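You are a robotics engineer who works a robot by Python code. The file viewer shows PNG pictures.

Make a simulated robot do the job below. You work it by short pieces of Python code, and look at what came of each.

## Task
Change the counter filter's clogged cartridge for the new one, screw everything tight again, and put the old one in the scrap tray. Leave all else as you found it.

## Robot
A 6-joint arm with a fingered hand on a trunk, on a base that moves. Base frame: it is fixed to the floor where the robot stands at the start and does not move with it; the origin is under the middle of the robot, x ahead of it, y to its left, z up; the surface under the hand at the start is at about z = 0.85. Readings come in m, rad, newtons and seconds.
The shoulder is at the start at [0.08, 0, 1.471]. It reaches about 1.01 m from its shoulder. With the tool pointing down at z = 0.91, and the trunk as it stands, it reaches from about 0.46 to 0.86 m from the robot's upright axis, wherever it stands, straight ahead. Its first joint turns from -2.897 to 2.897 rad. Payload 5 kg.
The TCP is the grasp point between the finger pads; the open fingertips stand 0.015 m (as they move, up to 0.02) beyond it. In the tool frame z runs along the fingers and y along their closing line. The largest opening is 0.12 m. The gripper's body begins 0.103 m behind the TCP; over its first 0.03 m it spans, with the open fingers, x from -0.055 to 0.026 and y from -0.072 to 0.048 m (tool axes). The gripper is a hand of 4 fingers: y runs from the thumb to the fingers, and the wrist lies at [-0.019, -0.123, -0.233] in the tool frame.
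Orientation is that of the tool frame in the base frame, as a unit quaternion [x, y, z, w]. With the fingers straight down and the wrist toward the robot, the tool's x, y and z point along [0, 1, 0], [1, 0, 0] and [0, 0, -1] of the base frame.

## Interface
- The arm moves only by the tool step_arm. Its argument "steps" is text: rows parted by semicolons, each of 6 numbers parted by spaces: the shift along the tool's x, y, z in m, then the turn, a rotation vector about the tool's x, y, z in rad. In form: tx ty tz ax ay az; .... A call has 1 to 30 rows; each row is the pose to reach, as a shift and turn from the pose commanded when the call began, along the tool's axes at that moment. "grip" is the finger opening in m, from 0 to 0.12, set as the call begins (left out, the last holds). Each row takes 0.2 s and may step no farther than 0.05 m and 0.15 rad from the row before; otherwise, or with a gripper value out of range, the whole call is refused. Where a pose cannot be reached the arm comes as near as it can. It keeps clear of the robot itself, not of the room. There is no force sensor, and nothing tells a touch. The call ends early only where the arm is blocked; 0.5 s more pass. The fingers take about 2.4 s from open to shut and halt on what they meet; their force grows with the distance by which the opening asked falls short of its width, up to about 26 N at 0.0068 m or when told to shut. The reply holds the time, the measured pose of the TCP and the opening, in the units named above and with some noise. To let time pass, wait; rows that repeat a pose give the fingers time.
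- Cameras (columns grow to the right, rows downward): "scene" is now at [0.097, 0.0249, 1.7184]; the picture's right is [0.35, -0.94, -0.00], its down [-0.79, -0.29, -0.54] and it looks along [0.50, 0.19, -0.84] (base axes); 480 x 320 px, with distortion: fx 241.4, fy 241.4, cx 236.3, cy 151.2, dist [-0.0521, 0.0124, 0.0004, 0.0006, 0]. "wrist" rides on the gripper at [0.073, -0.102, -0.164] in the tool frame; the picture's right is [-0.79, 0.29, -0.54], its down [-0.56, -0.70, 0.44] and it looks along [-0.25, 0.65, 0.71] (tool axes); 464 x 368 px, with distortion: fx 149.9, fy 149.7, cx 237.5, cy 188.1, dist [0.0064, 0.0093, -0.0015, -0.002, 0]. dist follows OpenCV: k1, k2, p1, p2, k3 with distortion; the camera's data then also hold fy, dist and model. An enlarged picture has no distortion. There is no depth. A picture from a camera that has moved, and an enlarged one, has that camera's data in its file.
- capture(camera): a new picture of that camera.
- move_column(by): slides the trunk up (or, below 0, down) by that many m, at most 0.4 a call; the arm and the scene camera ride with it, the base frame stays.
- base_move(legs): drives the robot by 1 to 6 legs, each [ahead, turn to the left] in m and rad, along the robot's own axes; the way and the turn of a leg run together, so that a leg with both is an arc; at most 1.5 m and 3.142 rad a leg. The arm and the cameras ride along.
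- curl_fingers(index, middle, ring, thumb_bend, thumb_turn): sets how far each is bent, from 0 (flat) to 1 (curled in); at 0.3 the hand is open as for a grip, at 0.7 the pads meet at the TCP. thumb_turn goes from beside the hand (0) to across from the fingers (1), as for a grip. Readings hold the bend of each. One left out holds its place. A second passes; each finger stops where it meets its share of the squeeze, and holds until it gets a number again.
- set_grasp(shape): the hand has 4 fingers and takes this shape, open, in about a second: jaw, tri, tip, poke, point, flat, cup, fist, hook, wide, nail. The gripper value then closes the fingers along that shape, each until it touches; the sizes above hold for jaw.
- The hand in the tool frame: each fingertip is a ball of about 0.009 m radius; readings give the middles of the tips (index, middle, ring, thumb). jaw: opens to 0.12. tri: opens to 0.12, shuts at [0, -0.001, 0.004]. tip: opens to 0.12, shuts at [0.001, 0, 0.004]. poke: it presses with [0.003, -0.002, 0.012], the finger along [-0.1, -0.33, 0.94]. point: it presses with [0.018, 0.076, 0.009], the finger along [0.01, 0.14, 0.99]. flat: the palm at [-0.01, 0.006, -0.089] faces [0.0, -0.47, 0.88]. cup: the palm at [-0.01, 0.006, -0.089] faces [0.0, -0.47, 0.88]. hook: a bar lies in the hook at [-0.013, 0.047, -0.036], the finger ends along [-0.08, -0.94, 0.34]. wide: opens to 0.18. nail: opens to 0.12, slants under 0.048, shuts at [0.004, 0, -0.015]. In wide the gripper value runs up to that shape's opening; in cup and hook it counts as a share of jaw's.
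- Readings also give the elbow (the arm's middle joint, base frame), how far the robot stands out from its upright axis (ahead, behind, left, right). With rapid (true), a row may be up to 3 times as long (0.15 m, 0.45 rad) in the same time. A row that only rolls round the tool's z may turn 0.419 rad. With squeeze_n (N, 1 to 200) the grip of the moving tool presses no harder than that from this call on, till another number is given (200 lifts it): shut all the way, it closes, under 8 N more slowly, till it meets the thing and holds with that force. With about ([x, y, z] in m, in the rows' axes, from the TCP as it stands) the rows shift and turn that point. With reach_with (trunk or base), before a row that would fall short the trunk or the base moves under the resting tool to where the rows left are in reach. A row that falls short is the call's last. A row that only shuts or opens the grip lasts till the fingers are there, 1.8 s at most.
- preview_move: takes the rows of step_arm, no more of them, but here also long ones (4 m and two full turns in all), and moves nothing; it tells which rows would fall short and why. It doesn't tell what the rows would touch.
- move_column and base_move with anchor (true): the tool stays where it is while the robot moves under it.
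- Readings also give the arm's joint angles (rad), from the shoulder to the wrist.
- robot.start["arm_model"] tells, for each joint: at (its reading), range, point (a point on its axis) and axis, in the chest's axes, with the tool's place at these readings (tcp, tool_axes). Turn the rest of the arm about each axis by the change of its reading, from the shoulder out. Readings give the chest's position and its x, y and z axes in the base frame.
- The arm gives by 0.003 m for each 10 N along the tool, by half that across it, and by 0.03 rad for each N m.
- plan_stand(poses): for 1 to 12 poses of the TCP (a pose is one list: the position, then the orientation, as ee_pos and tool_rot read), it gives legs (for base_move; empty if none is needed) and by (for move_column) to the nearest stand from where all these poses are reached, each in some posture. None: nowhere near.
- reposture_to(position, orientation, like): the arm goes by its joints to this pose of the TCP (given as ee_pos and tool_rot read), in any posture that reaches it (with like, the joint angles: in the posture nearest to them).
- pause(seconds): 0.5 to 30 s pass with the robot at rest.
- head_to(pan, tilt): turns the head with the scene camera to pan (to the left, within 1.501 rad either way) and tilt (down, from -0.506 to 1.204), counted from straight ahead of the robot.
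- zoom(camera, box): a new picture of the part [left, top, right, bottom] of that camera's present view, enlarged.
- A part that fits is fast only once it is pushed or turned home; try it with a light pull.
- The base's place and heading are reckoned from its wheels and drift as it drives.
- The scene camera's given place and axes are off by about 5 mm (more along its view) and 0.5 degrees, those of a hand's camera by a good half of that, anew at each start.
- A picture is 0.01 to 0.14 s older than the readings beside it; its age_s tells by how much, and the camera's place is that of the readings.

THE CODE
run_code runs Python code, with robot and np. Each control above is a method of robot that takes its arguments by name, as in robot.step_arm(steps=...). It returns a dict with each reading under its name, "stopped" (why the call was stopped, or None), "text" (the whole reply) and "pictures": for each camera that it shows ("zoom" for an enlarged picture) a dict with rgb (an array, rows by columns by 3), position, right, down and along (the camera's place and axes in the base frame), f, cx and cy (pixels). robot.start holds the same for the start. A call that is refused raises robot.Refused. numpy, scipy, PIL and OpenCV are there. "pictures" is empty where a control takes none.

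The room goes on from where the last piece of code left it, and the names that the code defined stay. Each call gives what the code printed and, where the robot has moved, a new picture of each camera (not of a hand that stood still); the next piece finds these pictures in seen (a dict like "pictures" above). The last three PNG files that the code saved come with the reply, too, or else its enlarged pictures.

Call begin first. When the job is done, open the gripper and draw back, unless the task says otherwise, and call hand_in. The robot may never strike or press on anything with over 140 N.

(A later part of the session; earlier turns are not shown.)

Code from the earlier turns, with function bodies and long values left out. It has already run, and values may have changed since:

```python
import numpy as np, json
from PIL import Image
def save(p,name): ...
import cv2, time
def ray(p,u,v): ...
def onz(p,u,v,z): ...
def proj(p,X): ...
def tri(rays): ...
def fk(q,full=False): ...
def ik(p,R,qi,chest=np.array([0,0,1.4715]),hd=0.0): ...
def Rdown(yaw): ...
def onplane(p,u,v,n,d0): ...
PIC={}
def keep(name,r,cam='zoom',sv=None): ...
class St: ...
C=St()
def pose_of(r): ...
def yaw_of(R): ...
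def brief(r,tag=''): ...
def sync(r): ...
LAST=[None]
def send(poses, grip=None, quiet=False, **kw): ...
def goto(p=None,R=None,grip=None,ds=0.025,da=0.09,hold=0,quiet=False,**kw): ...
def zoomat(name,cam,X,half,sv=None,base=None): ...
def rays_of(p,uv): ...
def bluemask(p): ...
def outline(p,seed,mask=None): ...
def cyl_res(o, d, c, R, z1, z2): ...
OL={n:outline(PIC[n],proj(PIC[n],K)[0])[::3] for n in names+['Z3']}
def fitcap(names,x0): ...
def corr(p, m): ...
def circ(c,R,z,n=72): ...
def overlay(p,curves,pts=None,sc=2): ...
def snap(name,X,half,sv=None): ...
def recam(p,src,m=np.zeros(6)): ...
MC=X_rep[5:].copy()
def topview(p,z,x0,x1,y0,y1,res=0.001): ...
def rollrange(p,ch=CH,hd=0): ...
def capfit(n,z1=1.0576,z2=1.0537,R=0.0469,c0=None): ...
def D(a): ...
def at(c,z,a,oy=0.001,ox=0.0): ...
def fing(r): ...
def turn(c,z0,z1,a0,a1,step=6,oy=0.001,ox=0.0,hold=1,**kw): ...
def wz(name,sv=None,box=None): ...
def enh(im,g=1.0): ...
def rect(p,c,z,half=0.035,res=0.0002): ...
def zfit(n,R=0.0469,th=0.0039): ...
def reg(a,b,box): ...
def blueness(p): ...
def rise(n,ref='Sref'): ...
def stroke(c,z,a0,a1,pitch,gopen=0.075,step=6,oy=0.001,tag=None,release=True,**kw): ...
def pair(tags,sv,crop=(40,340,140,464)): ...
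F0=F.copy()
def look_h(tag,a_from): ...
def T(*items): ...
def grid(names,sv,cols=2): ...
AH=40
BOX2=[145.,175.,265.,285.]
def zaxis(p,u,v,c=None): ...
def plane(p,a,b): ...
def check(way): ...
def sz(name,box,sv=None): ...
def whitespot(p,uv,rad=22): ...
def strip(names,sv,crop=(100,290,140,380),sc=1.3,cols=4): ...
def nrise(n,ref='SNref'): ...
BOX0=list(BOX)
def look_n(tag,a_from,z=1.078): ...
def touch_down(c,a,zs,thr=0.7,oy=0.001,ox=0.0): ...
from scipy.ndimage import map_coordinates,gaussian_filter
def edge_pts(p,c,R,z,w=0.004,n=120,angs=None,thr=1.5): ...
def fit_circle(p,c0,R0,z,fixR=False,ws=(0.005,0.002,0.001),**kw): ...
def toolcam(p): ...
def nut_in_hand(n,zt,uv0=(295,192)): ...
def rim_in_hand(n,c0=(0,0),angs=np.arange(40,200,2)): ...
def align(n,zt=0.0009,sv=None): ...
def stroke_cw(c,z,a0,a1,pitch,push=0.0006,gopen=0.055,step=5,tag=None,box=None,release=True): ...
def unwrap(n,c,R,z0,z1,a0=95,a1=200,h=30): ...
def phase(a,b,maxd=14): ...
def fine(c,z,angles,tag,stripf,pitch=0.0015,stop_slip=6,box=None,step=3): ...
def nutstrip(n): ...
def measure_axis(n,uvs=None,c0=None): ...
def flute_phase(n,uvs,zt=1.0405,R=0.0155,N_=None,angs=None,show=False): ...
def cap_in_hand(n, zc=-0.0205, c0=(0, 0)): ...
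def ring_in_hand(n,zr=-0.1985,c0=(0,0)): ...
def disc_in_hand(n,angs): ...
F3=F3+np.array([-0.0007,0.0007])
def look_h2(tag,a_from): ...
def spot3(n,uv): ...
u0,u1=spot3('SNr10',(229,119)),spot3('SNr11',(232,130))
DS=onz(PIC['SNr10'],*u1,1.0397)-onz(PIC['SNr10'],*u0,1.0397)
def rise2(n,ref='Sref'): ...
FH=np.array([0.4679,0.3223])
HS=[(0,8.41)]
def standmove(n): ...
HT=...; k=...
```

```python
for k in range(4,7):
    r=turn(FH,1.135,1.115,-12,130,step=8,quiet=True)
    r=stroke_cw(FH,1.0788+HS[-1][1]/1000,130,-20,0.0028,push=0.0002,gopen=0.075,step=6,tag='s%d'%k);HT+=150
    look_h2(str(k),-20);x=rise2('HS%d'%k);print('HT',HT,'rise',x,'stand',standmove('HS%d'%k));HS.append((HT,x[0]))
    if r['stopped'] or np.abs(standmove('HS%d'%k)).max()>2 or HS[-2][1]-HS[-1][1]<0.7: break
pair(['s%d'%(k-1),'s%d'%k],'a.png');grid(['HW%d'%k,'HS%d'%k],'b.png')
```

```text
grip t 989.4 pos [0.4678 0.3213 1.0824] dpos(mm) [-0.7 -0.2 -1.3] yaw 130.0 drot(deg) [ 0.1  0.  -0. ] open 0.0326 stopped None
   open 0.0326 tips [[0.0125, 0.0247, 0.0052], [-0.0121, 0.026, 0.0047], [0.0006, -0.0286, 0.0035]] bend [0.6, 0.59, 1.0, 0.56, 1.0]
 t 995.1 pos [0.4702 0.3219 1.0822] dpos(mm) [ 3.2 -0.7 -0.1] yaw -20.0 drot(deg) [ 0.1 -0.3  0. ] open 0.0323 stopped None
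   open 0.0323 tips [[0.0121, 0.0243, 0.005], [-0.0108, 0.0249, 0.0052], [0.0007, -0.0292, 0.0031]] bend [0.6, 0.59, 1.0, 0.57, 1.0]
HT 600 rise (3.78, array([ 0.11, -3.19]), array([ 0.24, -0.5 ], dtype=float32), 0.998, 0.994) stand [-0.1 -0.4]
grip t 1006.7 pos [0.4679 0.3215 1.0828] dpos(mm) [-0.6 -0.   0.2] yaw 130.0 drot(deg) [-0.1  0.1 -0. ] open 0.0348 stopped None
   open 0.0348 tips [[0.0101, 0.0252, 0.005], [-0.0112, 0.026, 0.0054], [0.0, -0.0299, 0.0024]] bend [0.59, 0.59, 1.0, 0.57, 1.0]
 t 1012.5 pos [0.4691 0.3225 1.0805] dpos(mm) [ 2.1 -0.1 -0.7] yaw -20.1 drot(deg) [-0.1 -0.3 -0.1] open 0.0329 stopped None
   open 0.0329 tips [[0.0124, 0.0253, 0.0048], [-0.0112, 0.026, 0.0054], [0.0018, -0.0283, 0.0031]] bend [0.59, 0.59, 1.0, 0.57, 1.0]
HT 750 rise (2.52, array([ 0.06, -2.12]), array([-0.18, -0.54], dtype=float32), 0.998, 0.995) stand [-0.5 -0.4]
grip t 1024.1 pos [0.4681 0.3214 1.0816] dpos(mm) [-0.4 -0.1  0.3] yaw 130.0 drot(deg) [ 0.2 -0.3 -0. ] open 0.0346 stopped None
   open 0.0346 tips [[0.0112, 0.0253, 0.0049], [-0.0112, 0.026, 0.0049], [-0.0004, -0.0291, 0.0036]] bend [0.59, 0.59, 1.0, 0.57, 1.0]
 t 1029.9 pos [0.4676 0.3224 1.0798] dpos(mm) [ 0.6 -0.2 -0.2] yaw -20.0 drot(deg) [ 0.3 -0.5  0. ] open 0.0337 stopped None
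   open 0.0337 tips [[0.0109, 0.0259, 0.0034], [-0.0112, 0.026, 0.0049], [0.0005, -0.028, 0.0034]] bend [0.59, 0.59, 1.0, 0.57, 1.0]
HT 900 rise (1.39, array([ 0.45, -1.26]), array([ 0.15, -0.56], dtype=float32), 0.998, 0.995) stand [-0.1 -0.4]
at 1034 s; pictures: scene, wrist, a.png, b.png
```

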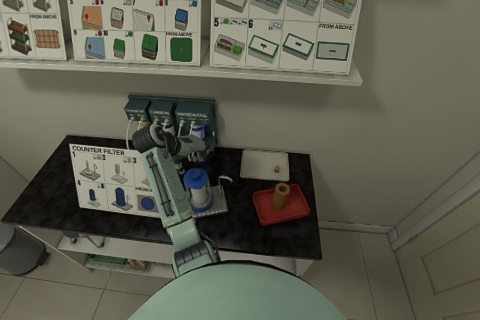

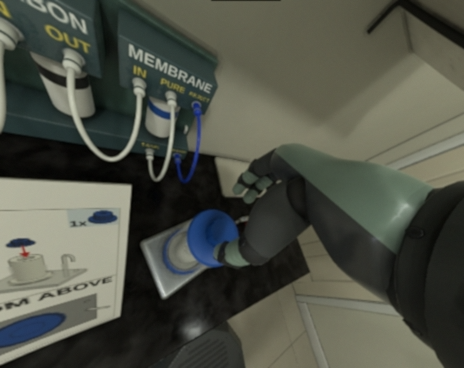

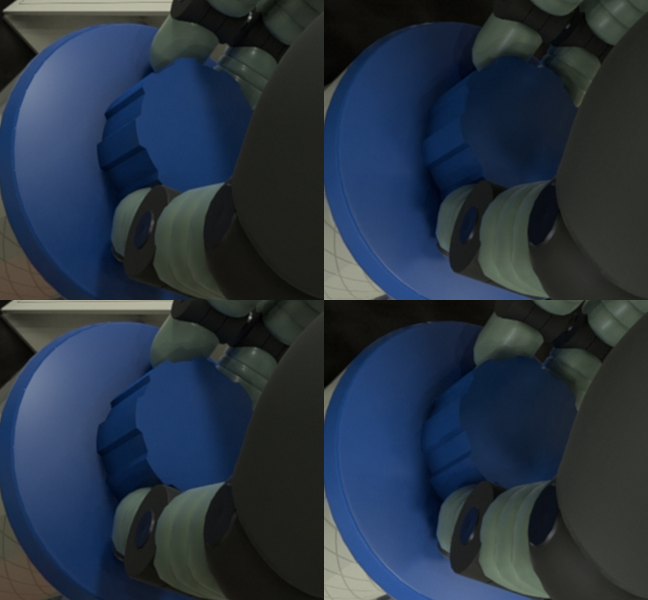

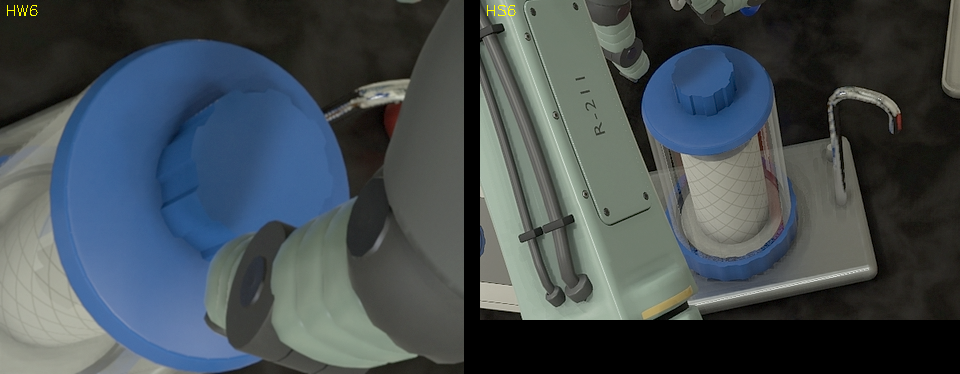

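```python
def knobstrip(n):
    c,e=cap_in_hand(n)
    return unwrap(n,c,0.0205,-0.010,0.002,a0=80,a1=160)
def fine2(c,z,angles,tag,pitch=0.0028,stop_slip=14,stop_yaw=1.0,step=3):
    S=[];wz(tag+'0');S.append(knobstrip(tag+'0'));a_prev=angles[0];tot=0
    for i,a in enumerate(angles[1:],1):
        z1=z+pitch*(a-a_prev)/360
        r=turn(c,z,z1,a_prev,a,step=step,hold=2,quiet=True);z=z1;a_prev=a
        wz(tag+str(i));S.append(knobstrip(tag+str(i)));s,cc=phase(S[-2],S[-1]);tot+=s
        p,R=pose_of(r);ye=np.degrees(yaw_of(R))-a;th=r['fingertips'][3]
        print(a,'yaw err',round(ye,1),'slip',s,cc,'sum',tot,'thumb',th,'open',r['opening'],'dpos',((p-C.p)*1000).round(1))
        if abs(tot)>stop_slip or r['stopped'] or ye>stop_yaw or abs(th[0])>0.006 or (p-C.p)[2]>0.002: break
    im=np.vstack([np.vstack([np.clip(128+(s-0.97)*450,0,255),np.zeros((2,s.shape[1]))]) for s in S]).astype(np.uint8)
    Image.fromarray(cv2.resize(im,None,fx=2,fy=1.5)).save('c.png')
    return a_prev,z,i
r=turn(FH,1.135,1.115,-12,130,step=8,quiet=True)
r=goto(*at(FH,1.0795,130),ds=0.012,hold=2,quiet=True)
r=goto(grip=0.0,hold=2);fing(r)
a,z,i=fine2(FH,1.0795,list(range(130,19,-10)),'aa',stop_slip=9,stop_yaw=0.8)
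strip(['aa0','aa%d'%(i-1),'aa%d'%i],'a.png',crop=(60,300,200,440),cols=3)
```

```text
t 1041.5 pos [0.4681 0.3206 1.0798] dpos(mm) [-0.4 -0.9  0.3] yaw 130.0 drot(deg) [ 0.  -0.1 -0. ] open 0.0346 stopped None
   open 0.0346 tips [[0.0122, 0.0254, 0.004], [-0.0111, 0.0261, 0.0047], [0.0003, -0.0279, 0.0022]] bend [0.59, 0.59, 0.99, 0.57, 1.0]
120 yaw err 0.3 slip 0.5 0.99 sum 0.5 thumb [0.0003, -0.0279, 0.0022] open 0.0347 dpos [-0.6 -0.9  0.3]
110 yaw err 0.3 slip 0.0 0.98 sum 0.5 thumb [0.0003, -0.0279, 0.0022] open 0.0344 dpos [ 0.3 -0.8 -0.6]
100 yaw err 0.2 slip 0.75 1.0 sum 1.25 thumb [0.0003, -0.0279, 0.0022] open 0.0344 dpos [ 0.1 -0.6 -0.7]
90 yaw err 0.1 slip -0.5 1.0 sum 0.75 thumb [0.0003, -0.0279, 0.0022] open 0.0343 dpos [ 0.4 -0.6 -0.7]
80 yaw err 0.1 slip -0.5 0.98 sum 0.25 thumb [0.0003, -0.0279, 0.0022] open 0.0343 dpos [ 0.5 -0.4 -0.7]
70 yaw err 0.2 slip 0.25 0.99 sum 0.5 thumb [0.0003, -0.0279, 0.0022] open 0.0343 dpos [ 0.4 -0.3 -0.6]
60 yaw err 0.3 slip -0.25 0.99 sum 0.25 thumb [0.0003, -0.0279, 0.0022] open 0.0342 dpos [ 0.6 -0.1 -1.5]
50 yaw err 0.4 slip -0.5 0.99 sum -0.25 thumb [0.0003, -0.0279, 0.0022] open 0.0342 dpos [ 0.8  0.1 -1.5]
40 yaw err 0.2 slip 0.0 0.98 sum -0.25 thumb [0.0003, -0.0279, 0.0022] open 0.0342 dpos [ 0.2  0.2 -1.2]
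30 yaw err 0.3 slip -0.5 0.98 sum -0.75 thumb [0.0003, -0.0279, 0.0022] open 0.0342 dpos [ 0.3  0.  -1.2]
20 yaw err 0.1 slip -0.25 0.97 sum -1.0 thumb [0.0003, -0.0279, 0.0022] open 0.0342 dpos [ 0.5  0.1 -1.3]
at 1056 s; pictures: scene, wrist, c.png, a.png
```

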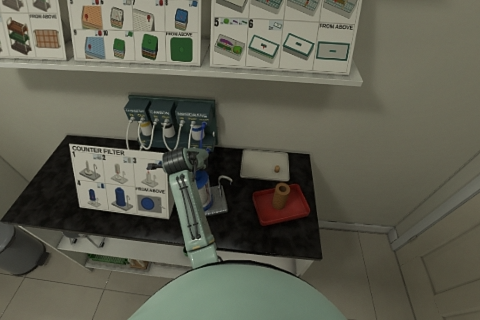

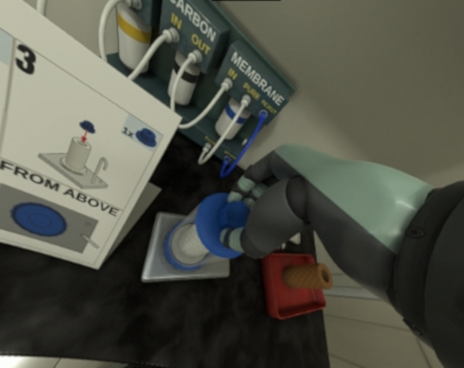

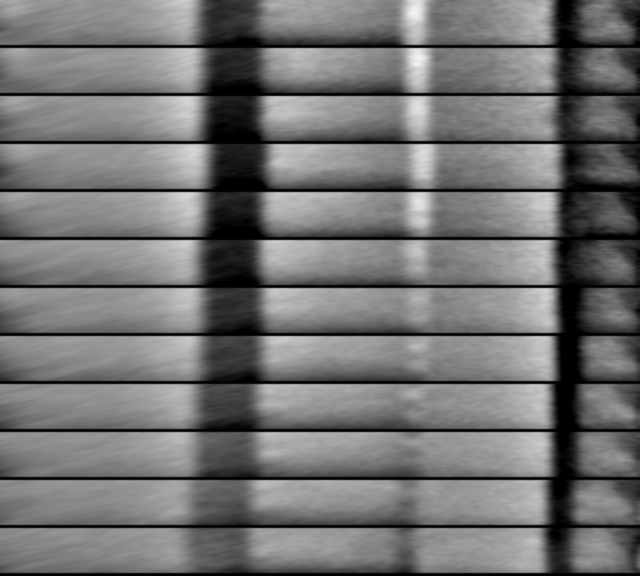

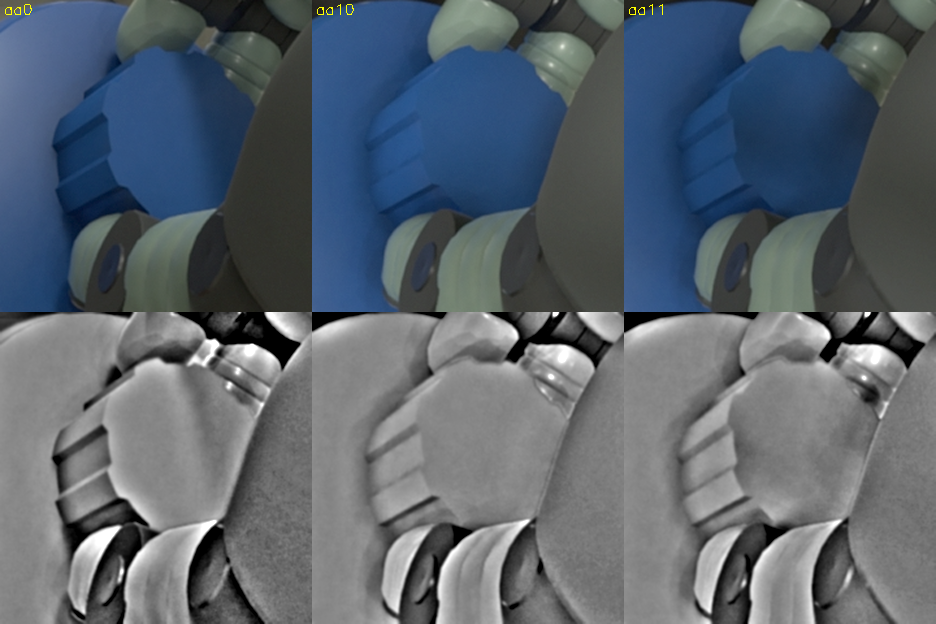

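```python
r=goto(grip=0.075,hold=1,quiet=True);HT+=110
look_h2('7',20);x=rise2('HS7');print('HT',HT,'rise',x,'stand',standmove('HS7'))
r=turn(FH,1.135,1.115,-12,130,step=8,quiet=True)
r=goto(*at(FH,1.0783,130),ds=0.012,hold=2,quiet=True)
r=goto(grip=0.0,hold=2);fing(r)
a,z,i=fine2(FH,1.0783,list(range(130,-3,-6)),'bb',pitch=0.002,stop_slip=12,stop_yaw=0.85,step=2)
strip(['bb0','bb%d'%(i-1),'bb%d'%i],'a.png',crop=(60,300,200,440),cols=3)
```

```text
HT 1010 rise (0.49, array([ 0.47, -0.51]), array([ 0.13, -0.56], dtype=float32), 0.998, 0.996) stand [-0.1 -0.4]
 t 1069.3 pos [0.4682 0.3211 1.0775] dpos(mm) [-0.3 -0.4 -0.8] yaw 130.0 drot(deg) [ 0.1 -0.3 -0. ] open 0.0338 stopped None
   open 0.0338 tips [[0.0115, 0.0248, 0.0039], [-0.0111, 0.0261, 0.0053], [-0.0005, -0.0287, 0.003]] bend [0.6, 0.59, 1.0, 0.57, 1.0]
124 yaw err 0.2 slip -0.25 0.99 sum -0.25 thumb [-0.0005, -0.0287, 0.003] open 0.0337 dpos [-0.4 -0.2 -0.6]
118 yaw err 0.2 slip -0.5 0.99 sum -0.75 thumb [-0.0005, -0.0287, 0.003] open 0.0333 dpos [-0.3  0.1 -0.6]
112 yaw err 0.1 slip -0.5 1.0 sum -1.25 thumb [0.0012, -0.0292, 0.0029] open 0.0334 dpos [-0.2  0.3 -0.6]
106 yaw err 0.1 slip 0.5 0.99 sum -0.75 thumb [0.0005, -0.0285, 0.0026] open 0.0334 dpos [-0.1  0.2 -0.7]
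100 yaw err 0.3 slip 0.0 0.99 sum -0.75 thumb [0.0005, -0.0285, 0.0026] open 0.0333 dpos [ 0.   0.3 -0.5]
94 yaw err -0.1 slip -0.75 0.99 sum -1.5 thumb [0.0005, -0.0285, 0.0026] open 0.0333 dpos [ 0.2  0.5 -0.5]
88 yaw err 0.2 slip 0.0 0.99 sum -1.5 thumb [0.0005, -0.0285, 0.0026] open 0.0333 dpos [ 0.3  0.5 -0.5]
82 yaw err 0.2 slip 0.75 1.0 sum -0.75 thumb [0.0004, -0.0285, 0.0029] open 0.0335 dpos [-0.7  0.6 -1.5]
76 yaw err 0.6 slip 0.5 1.0 sum -0.25 thumb [0.0004, -0.0285, 0.0029] open 0.0335 dpos [-0.8  0.7 -1.5]
70 yaw err 0.5 slip 2.0 0.99 sum 1.75 thumb [-0.0006, -0.0279, 0.0031] open 0.0328 dpos [-1.   0.9 -1.5]
64 yaw err 0.6 slip 0.5 1.0 sum 2.25 thumb [-0.0006, -0.0279, 0.0031] open 0.0327 dpos [ 0.3  0.2 -1. ]
58 yaw err 0.9 slip 0.5 1.0 sum 2.75 thumb [-0.0013, -0.0289, 0.0028] open 0.0323 dpos [ 0.5  0.3 -1. ]
at 1083 s; pictures: scene, wrist, c.png, a.png
```

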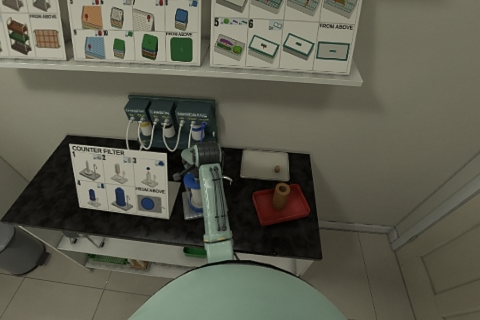

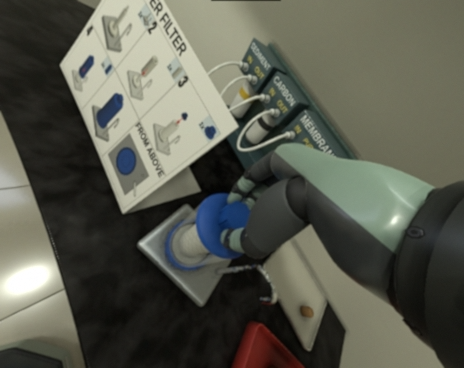

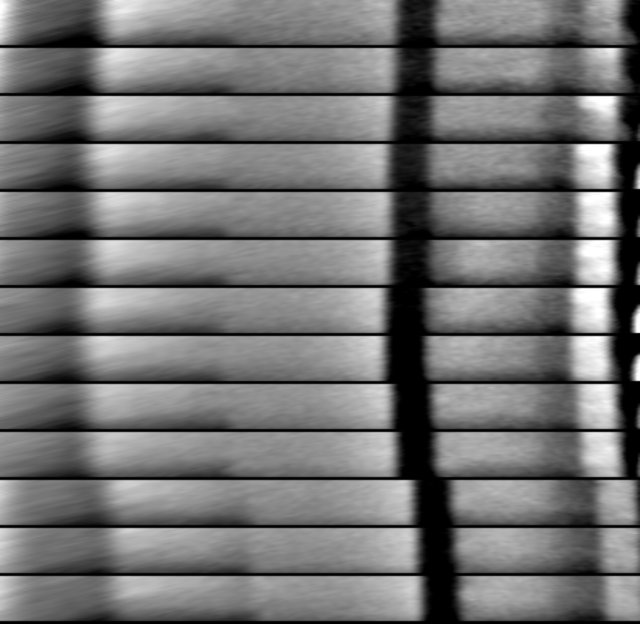

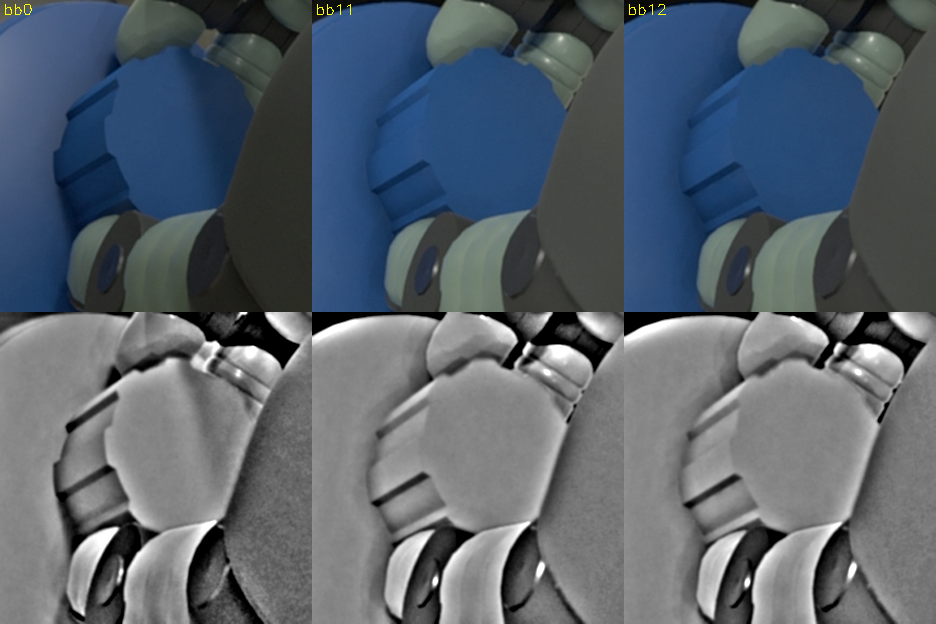

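```python
def wcam(n): return corr(PIC[n],MC)
def world_unwrap(p,c,R,z0,z1,a0,a1,h=30):
    th=np.radians(np.arange(a0,a1,0.25));zs=np.linspace(z1,z0,h)
    G=np.stack([c[0]+R*np.cos(th)[None]+0*zs[:,None],c[1]+R*np.sin(th)[None]+0*zs[:,None],zs[:,None]+0*th[None]],-1)
    uv=proj(p,G.reshape(-1,3)).reshape(h,len(th),2).astype(np.float32)
    a=cv2.remap(np.asarray(p['rgb'])[...,2].astype(np.float32),uv[...,0],uv[...,1],cv2.INTER_CUBIC)
    return a/(cv2.GaussianBlur(a,(0,0),25)+3)
def capc(n,c0):
    OL[n]=outline(PIC[n],proj(wcam(n),[*(np.array(c0)+0.03*(wcam(n)['position'][:2]-c0)/np.linalg.norm(wcam(n)['position'][:2]-c0)),1.06])[0])[::2];return capfit(n,c0=np.array(c0))[0]
rows=[];tops=[]
for n,c0 in (('M0',F0),('M4',F0),('M5',F0),('bb12',FH),('bb6',FH)):
    c=capc(n,c0);print(n,c)
    rows.append(world_unwrap(wcam(n),c,0.0205,1.068,1.080,130,300))
    a=rect(wcam(n),c,1.0835,half=0.028,res=0.0002);tops.append(np.vstack([a,np.dstack([enh(a)]*3)]))
im=np.vstack([np.vstack([np.clip(128+(s-0.97)*450,0,255),np.zeros((2,s.shape[1]))]) for s in rows]).astype(np.uint8)
im=cv2.resize(im,None,fx=2,fy=2);im=np.dstack([im]*3)
for a_ in range(130,300,10): cv2.putText(im,str(a_),((a_-130)*8,12),0,0.4,(255,255,0));cv2.line(im,((a_-130)*8,0),((a_-130)*8,6),(255,0,0))
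Image.fromarray(im).save('a.png');Image.fromarray(np.hstack(tops[1:4])).save('b.png')
# the plate's turn, before and after its shift
def plate_dir(n,uv1,uv2):
    a,b=onz(PIC[n],*uv1,0.868),onz(PIC[n],*uv2,0.868);return np.degrees(np.arctan2(*(b-a)[1::-1]))
grid(['Sref','HS7'],'c.png')
```

```text
M0 [0.476  0.3302]
M4 [0.4741 0.3311]
M5 [0.4743 0.3303]
bb12 [0.4683 0.3231]
bb6 [0.4678 0.3234]
at 1083 s; pictures: a.png, b.png, c.png
```

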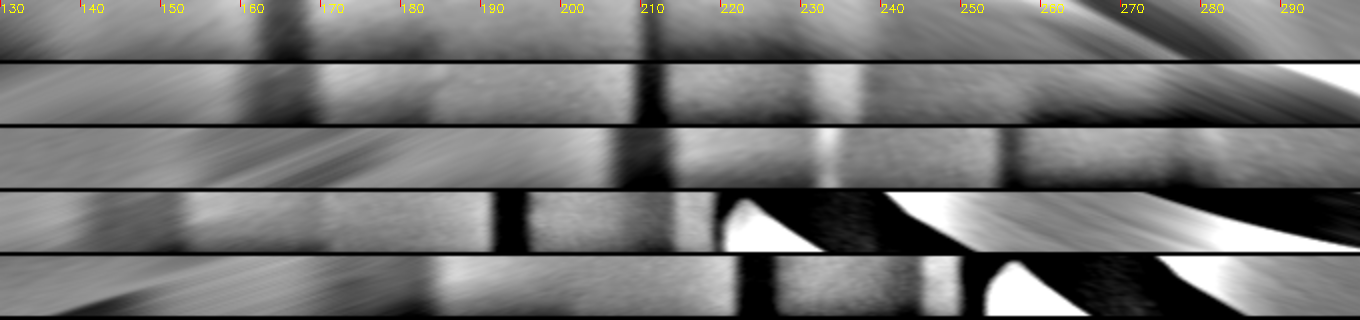

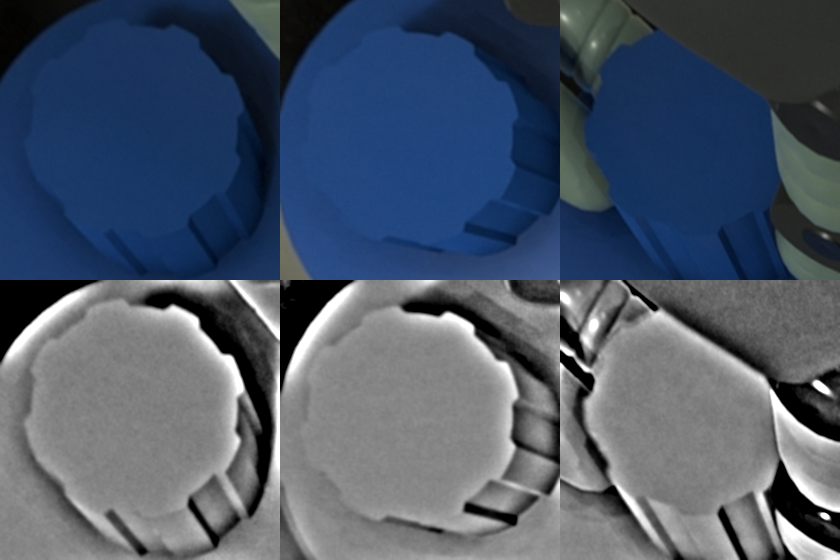

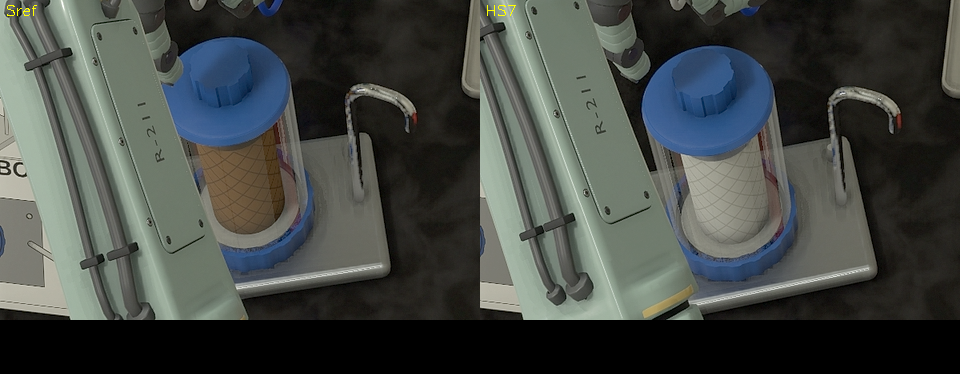

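```python
a,z,i=fine2(FH,z,[58,55,52,49,46],'cc',pitch=0.002,stop_slip=7,stop_yaw=1.25,step=1.5)
strip(['cc0','cc%d'%(i-1),'cc%d'%i],'a.png',crop=(60,300,200,440),cols=3)
A=[]
for n in ['bb6','bb12','cc%d'%i]:
    a_=rect(wcam(n),FH,0.872,half=0.13,res=0.0007);a_=(255*(a_/255.)**0.7).astype(np.uint8);cv2.putText(a_,n,(3,14),0,0.5,(255,255,0));A.append(a_)
Image.fromarray(np.hstack(A)).save('b.png')
```

```text
55 yaw err 0.9 slip -1.0 1.0 sum -1.0 thumb [-0.0002, -0.0283, 0.0026] open 0.0323 dpos [ 0.9  0.1 -0.9]
52 yaw err 1.1 slip 2.25 1.0 sum 1.25 thumb [-0.0008, -0.0281, 0.0039] open 0.0321 dpos [ 0.7  0.3 -1.1]
49 yaw err 1.2 slip 1.75 0.9 sum 3.0 thumb [0.0043, -0.0281, 0.0031] open 0.0321 dpos [-0.1  1.3 -1.4]
46 yaw err 1.2 slip 2.25 0.93 sum 5.25 thumb [0.0017, -0.0281, 0.0033] open 0.0321 dpos [-0.1  1.5 -1.2]
at 1087 s; pictures: scene, wrist, c.png, a.png, b.png
```

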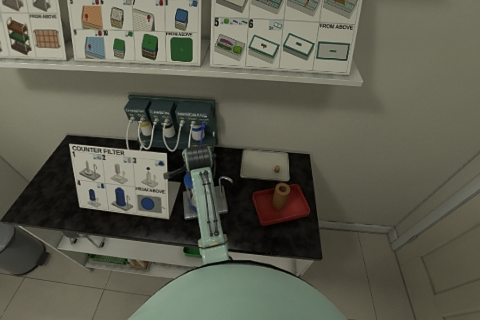

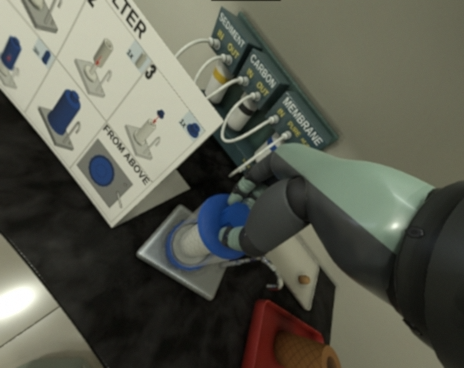

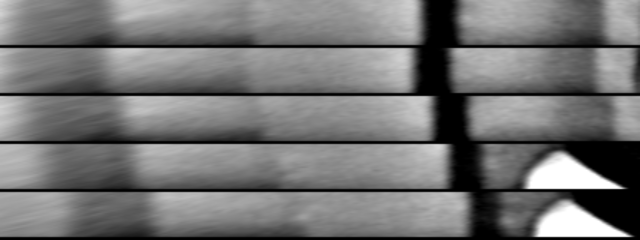

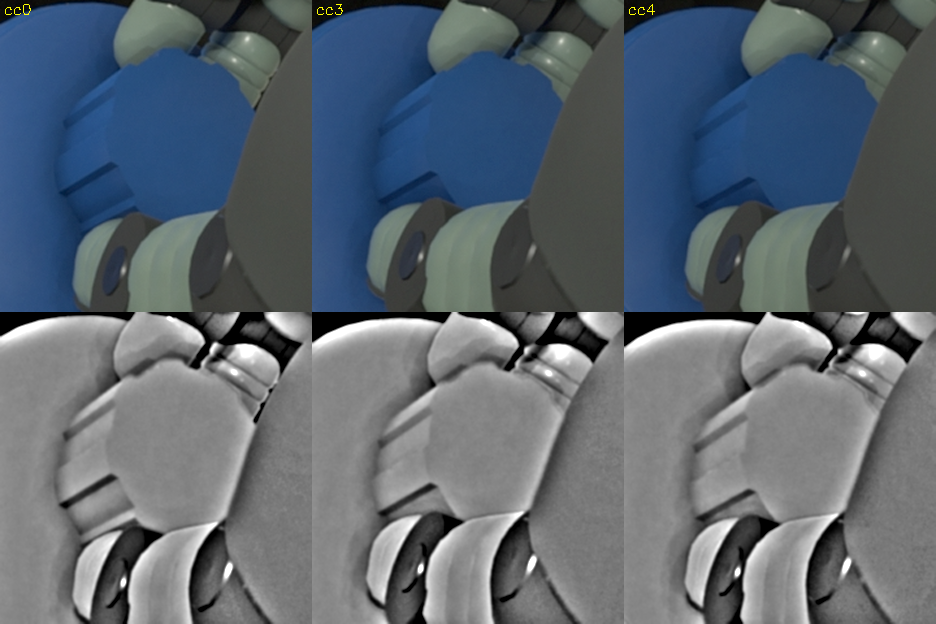

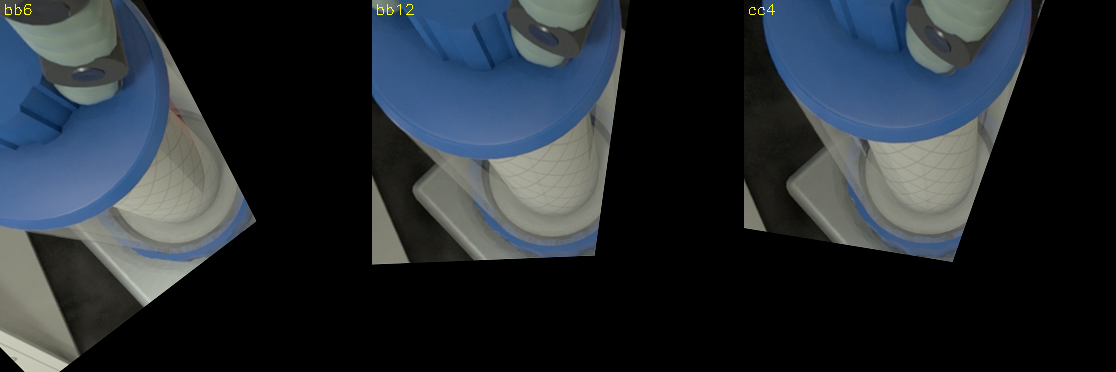

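```python
r=goto(*at(FH,z,47.5),hold=1,quiet=True)
r=goto(grip=0.075,hold=2);fing(r)
look_h2('8',47.5);print('rise',rise2('HS8'),'stand',standmove('HS8'))
r=turn(FH,1.135,1.135,-12,67.5,step=8,oy=0,hold=2,quiet=True);snap('E4',[*FH,1.06],55)
r=turn(FH,1.135,1.135,67.5,102.5,step=8,oy=0,hold=2,quiet=True);snap('E5',[*FH,1.06],55)
rows=[];rr=[]
for n,c0 in (('M4',F0),('M5',F0),('E4',FH),('E5',FH)):
    c=capc(n,c0);print(n,c)
    rows.append(world_unwrap(wcam(n),c,0.0205,1.068,1.080,130,300))
    rr.append(rect(wcam(n),c,0.887,half=0.062,res=0.0003))
im=np.vstack([np.vstack([np.clip(128+(s-0.97)*450,0,255),np.zeros((2,s.shape[1]))]) for s in rows]).astype(np.uint8)
im=cv2.resize(im,None,fx=2,fy=2);im=np.dstack([im]*3)
for a_ in range(130,300,10): cv2.putText(im,str(a_),((a_-130)*8,12),0,0.4,(255,255,0));cv2.line(im,((a_-130)*8,0),((a_-130)*8,6),(255,0,0))
Image.fromarray(im).save('a.png');Image.fromarray(np.vstack([np.hstack(rr[:2]),np.hstack(rr[2:])])).save('b.png')
grid(['Sref','HS8'],'c.png')
```

```text
t 1090.5 pos [0.4676 0.32   1.0771] dpos(mm) [ 0.4 -1.6 -0.7] yaw 47.5 drot(deg) [ 0.1 -0.3  0. ] open 0.0736 stopped None
   open 0.0736 tips [[0.0108, 0.0454, 0.0049], [-0.0119, 0.0456, 0.0045], [0.0, -0.0475, 0.0025]] bend [0.45, 0.45, 0.95, 0.46, 0.99]
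rise (0.79, array([ 2.63, -1.24]), array([-0.1 , -0.59], dtype=float32), 0.998, 0.996) stand [2.  0.8]
M4 [0.4741 0.3311]
M5 [0.4743 0.3303]
E4 [0.4697 0.3219]
E5 [0.4691 0.3224]
at 1098 s; pictures: scene, wrist, a.png, b.png, c.png
```

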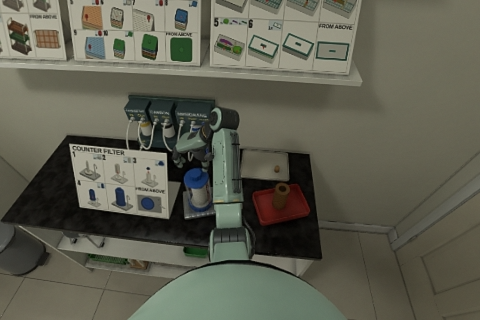

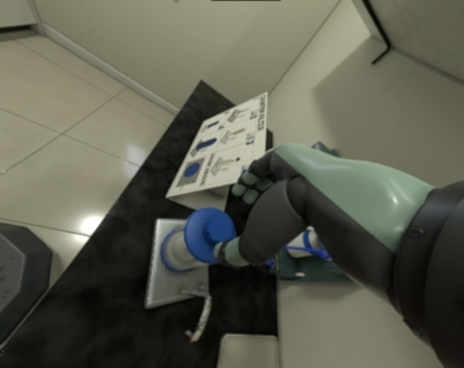

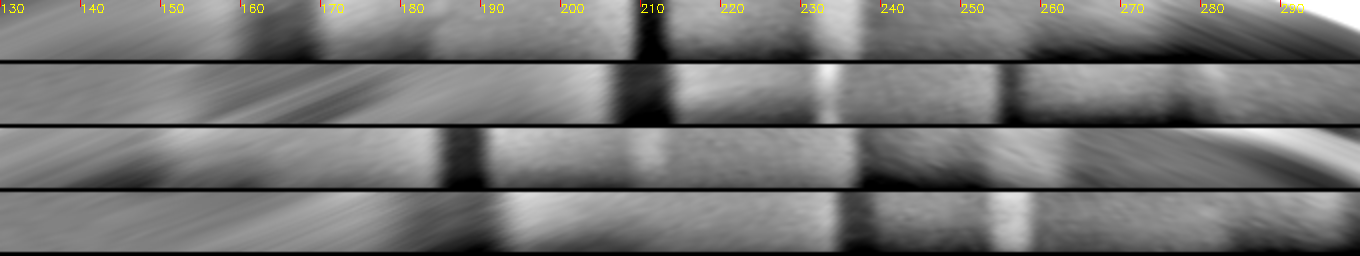

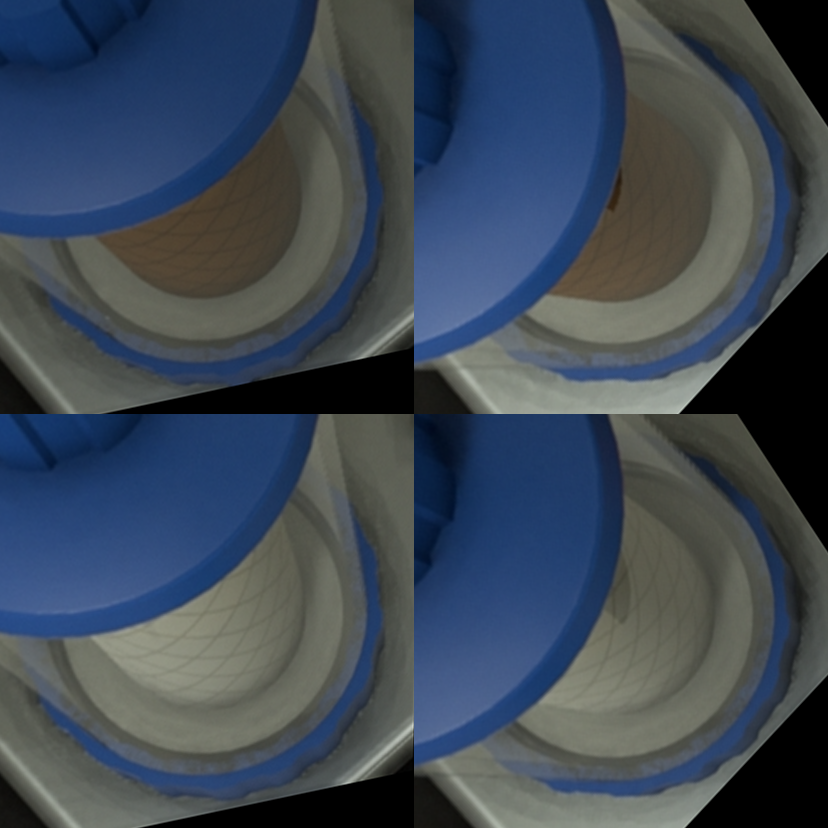

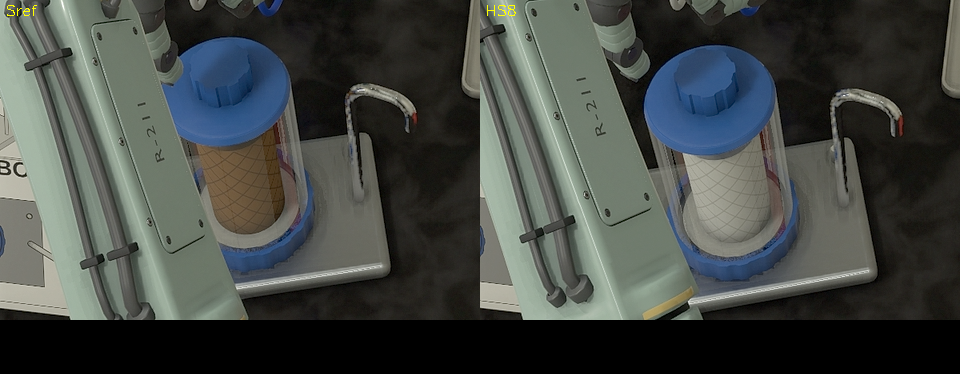

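```python
s_c=reg(PIC['HS7']['rgb'],PIC['HS8']['rgb'],(222,175,285,228));s_k=reg(blueness(PIC['HS7']),blueness(PIC['HS8']),(200,32,305,163));print('cartridge',s_c,'cap',s_k)
FH2=np.array([0.4693,0.3214])
r=turn(FH2,1.135,1.12,102.5,62,step=8,oy=0,hold=1,quiet=True,grip=0.12)
r=goto(*at(FH2,1.08,62,0.0005),ds=0.01,hold=1);fing(r);wz('rim0',box=BOX2)
r=goto(*at(FH2,1.057,62,0.0005),ds=0.005,hold=2);fing(r);wz('rim1',box=[150.,150.,290.,290.])
print(cap_in_hand('rim0',zc=1.0576-PIC['rim0']['ee'][2]))
zoomat('Srim','scene',[*FH2,1.02],45)
grid(['rim0','rim1','Srim'],'a.png',cols=3)
```

```text
cartridge (array([ 1.0795, -1.1558], dtype=float32), 0.9969748376396006) cap (array([ 1.9145, -0.7619], dtype=float32), 0.9995363284033874)
 t 1101.6 pos [0.4684 0.3204 1.0803] dpos(mm) [-0.7 -0.6  0.3] yaw 62.2 drot(deg) [ 0.3 -0.3  0.2] open 0.1175 stopped None
   open 0.1175 tips [[0.0108, 0.0675, 0.0034], [-0.0116, 0.069, 0.0053], [-0.0002, -0.0699, 0.002]] bend [0.31, 0.3, 0.95, 0.3, 0.97]
 t 1103.1 pos [0.4686 0.3201 1.0575] dpos(mm) [-0.5 -0.9  0.5] yaw 62.2 drot(deg) [ 0.3 -0.3  0.2] open 0.1175 stopped None
   open 0.1175 tips [[0.0108, 0.0675, 0.0034], [-0.0116, 0.069, 0.0053], [-0.0002, -0.0699, 0.002]] bend [0.31, 0.3, 0.95, 0.3, 0.97]
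(array([ 0.0018, -0.0007]), np.float64(0.00015914281406062547))
at 1103 s; pictures: scene, wrist, a.png
```

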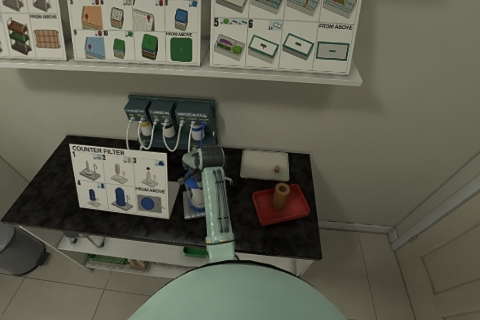

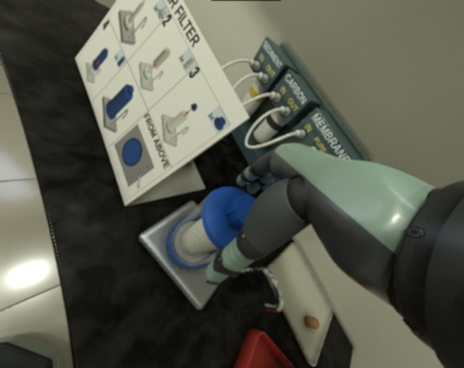

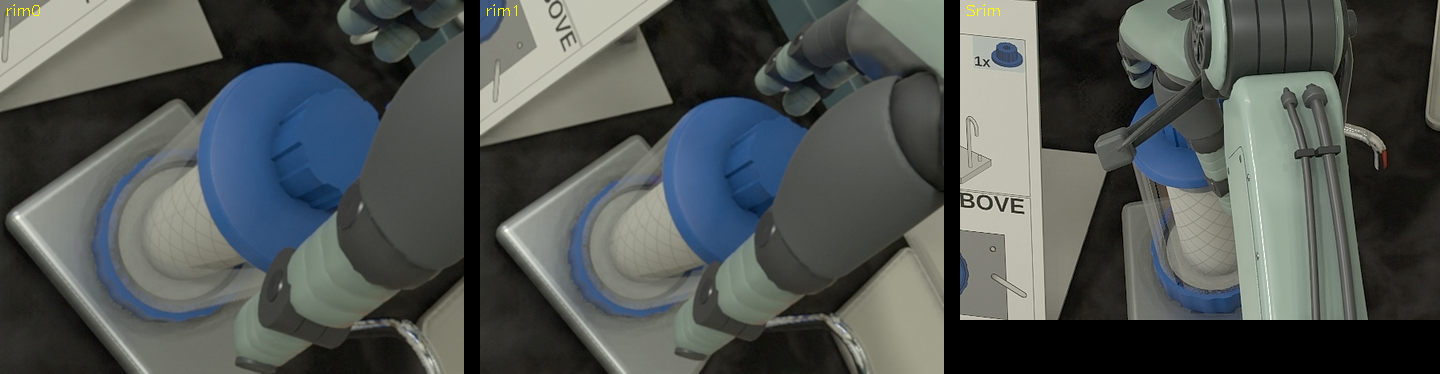

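```python
R62=D(62);FH3=FH2+0.0008*R62[:2,1]-0.001*R62[:2,0]
r=goto(*at(FH3,1.050,62,0.0005),ds=0.003,hold=2)
RB=[120.,175.,250.,305.]
def plate_angle(n):
    # direction of the plate's long front edge in the world, from the wrist picture
    p=wcam(n);im=gaussian_filter(np.asarray(PIC[n]['rgb']).astype(float).mean(2),1)
    a0=np.radians(131.0);pts=[]
    for name,ang,off,rng in (('left',41.0+0,0.0,None),):pass
    u=np.array([np.cos(a0),np.sin(a0)]);v=np.array([-u[1],u[0]])
    for s in np.linspace(-0.05,0.055,30):
        ts=np.arange(0.055,0.085,0.0002);P=FH3+s*u+ts[:,None]*v;uv=proj(p,np.c_[P,np.full(len(ts),0.862)])
        if uv.min()<1 or uv[:,0].max()>im.shape[1]-2 or uv[:,1].max()>im.shape[0]-2: continue
        pr=map_coordinates(im,[uv[:,1],uv[:,0]],order=1);k=np.where(pr>45)[0]
        if len(k) and k[-1]<len(ts)-2: pts.append((s,ts[k[-1]]))
    pts=np.array(pts);m=np.polyfit(pts[:,0],pts[:,1],1);return round(131+np.degrees(np.arctan(m[0])),1),round(m[1]*1000,1),len(pts)
def knob_angle(n):
    c,e=cap_in_hand(n,zc=1.0576-PIC[n]['ee'][2]);zt=1.084-PIC[n]['ee'][2]
    return unwrap(n,c,0.0205,zt-0.016,zt-0.004,a0=90,a1=175)
if r['ee_pos'][2]-1.050<0.0018:
    r=goto(grip=0.0,hold=2);fing(r)
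    wz('rr0',box=RB);S=[knob_angle('rr0')];print(plate_angle('rr0'));a_prev=62;tot=0
    for i,a in enumerate([59,56,53,50,47,44],1):
        r=turn(FH3,1.050,1.050,a_prev,a,step=1.5,oy=0.0005,hold=2,quiet=True);a_prev=a
        n='rr%d'%i;wz(n,box=RB);S.append(knob_angle(n));s,cc=phase(S[-2],S[-1],8);tot+=s
        p,R=pose_of(r);ye=np.degrees(yaw_of(R))-a;pa=plate_angle(n)
        print(a,'yaw err',round(ye,1),'slip',s,cc,'sum',tot,'plate',pa,'thumb',r['fingertips'][3],'open',r['opening'],'dpos',((p-C.p)*1000).round(1))
        if ye>1.55 or r['stopped'] or abs(pa[0]-plate_angle('rr0')[0])>2.0 or abs(r['fingertips'][3][0])>0.008: break
    grid(['rr0','rr%d'%i],'a.png')
```

```text
t 1104.2 pos [0.4691 0.3207 1.0493] dpos(mm) [-1.2 -0.5 -0.7] yaw 62.2 drot(deg) [ 0.3 -0.3  0.2] open 0.1175 stopped None
 t 1106.1 pos [0.4691 0.3208 1.0493] dpos(mm) [-1.2 -0.4 -0.7] yaw 62.0 drot(deg) [ 0.1 -0.4 -0. ] open 0.0888 stopped None
   open 0.0888 tips [[0.0129, 0.0527, 0.0049], [-0.0121, 0.054, 0.0056], [0.0003, -0.0538, 0.004]] bend [0.41, 0.4, 0.99, 0.41, 0.99]
(np.float64(131.1), np.float64(64.3), 30)
59 yaw err 1.0 slip 2.25 1.0 sum 2.25 plate (np.float64(131.2), np.float64(64.1), 30) thumb [-0.0018, -0.0538, 0.0039] open 0.0872 dpos [-1.7 -0.3 -0.9]
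56 yaw err 2.0 slip 1.75 1.0 sum 4.0 plate (np.float64(131.3), np.float64(65.3), 30) thumb [-0.0028, -0.0541, 0.0024] open 0.0875 dpos [-1.1 -0.6 -1.4]
at 1108 s; pictures: scene, wrist, a.png
```

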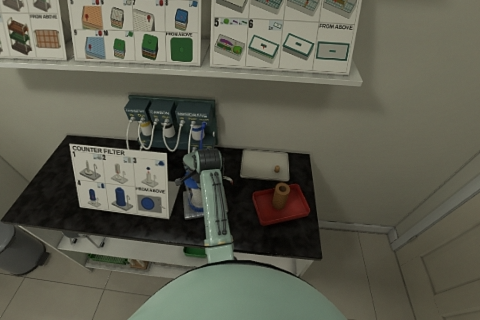

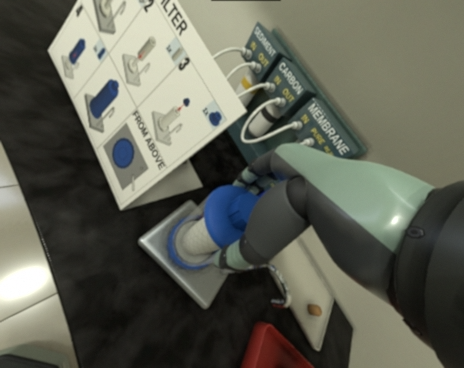

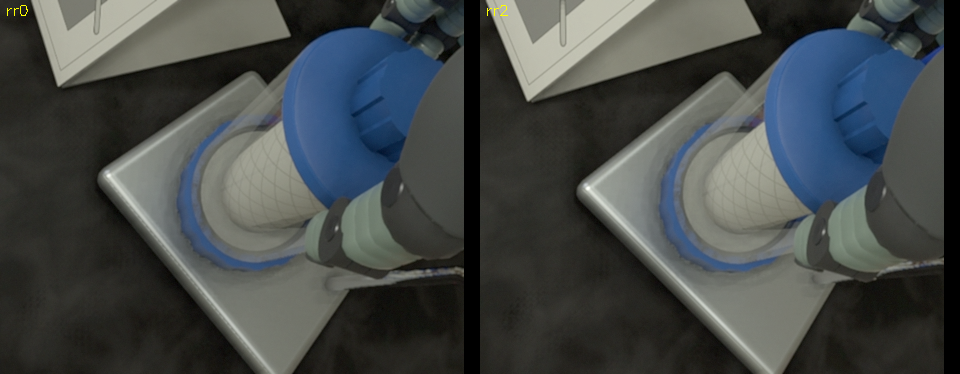

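```python
r=turn(FH3,1.050,1.050,56,60.5,step=1.5,oy=0.0005,hold=2)
r=goto(grip=0.12,hold=2);fing(r);wz('rr9',box=RB);print(plate_angle('rr9'))
r=goto(*at(FH3,1.135,60.5,0.0005),ds=0.012,hold=1)
r=turn(FH3,1.135,1.135,60.5,67.5,step=8,oy=0,hold=2,quiet=True);snap('E6',[*FH,1.06],55)
rows=[]
for n in ('E4','E6'):
    c=capc(n,FH);print(n,c);rows.append(world_unwrap(wcam(n),c,0.0205,1.068,1.080,150,260))
print('knob turned since the knob grip',phase(rows[0],rows[1]))
r=goto(*at([0.53,0.20],1.17,40),ds=0.02,quiet=True)
r=goto(*at([0.60,-0.17],1.19,0),ds=0.025,hold=2)
zoomat('Efin','scene',[*FH,0.96],45,'a.png')
r=robot.zoom(camera='scene',box=[165,135,325,245]);save(r['pictures']['zoom'],'b.png')
r=robot.zoom(camera='scene',box=[60,85,240,225]);save(r['pictures']['zoom'],'c.png')
```

```text
t 1109.2 pos [0.47   0.32   1.0498] dpos(mm) [-0.3 -1.2 -0.2] yaw 62.0 drot(deg) [-0.  -0.5  1.5] open 0.0871 stopped None
 t 1111.2 pos [0.4701 0.3198 1.0497] dpos(mm) [-0.2 -1.4 -0.3] yaw 60.5 drot(deg) [-0.1 -0.3 -0. ] open 0.1197 stopped None
   open 0.1197 tips [[0.0109, 0.067, 0.0046], [-0.0108, 0.0695, 0.0047], [-0.0002, -0.0703, 0.0018]] bend [0.3, 0.3, 0.95, 0.3, 0.97]
(np.float64(131.2), np.float64(66.3), 30)
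 t 1113.3 pos [0.4688 0.3197 1.1345] dpos(mm) [-1.5 -1.5 -0.5] yaw 60.5 drot(deg) [-0.1 -0.3 -0. ] open 0.1197 stopped None
E4 [0.4697 0.3219]
E6 [0.4699 0.3214]
knob turned since the knob grip (-0.25, np.float64(1.0))
 t 1120.1 pos [ 0.5981 -0.171   1.1903] dpos(mm) [-0.9 -1.   0.3] yaw 0.1 drot(deg) [ 0.1 -0.1  0.1] open 0.1197 stopped None
at 1120 s; pictures: scene, wrist, a.png, b.png, c.png
```

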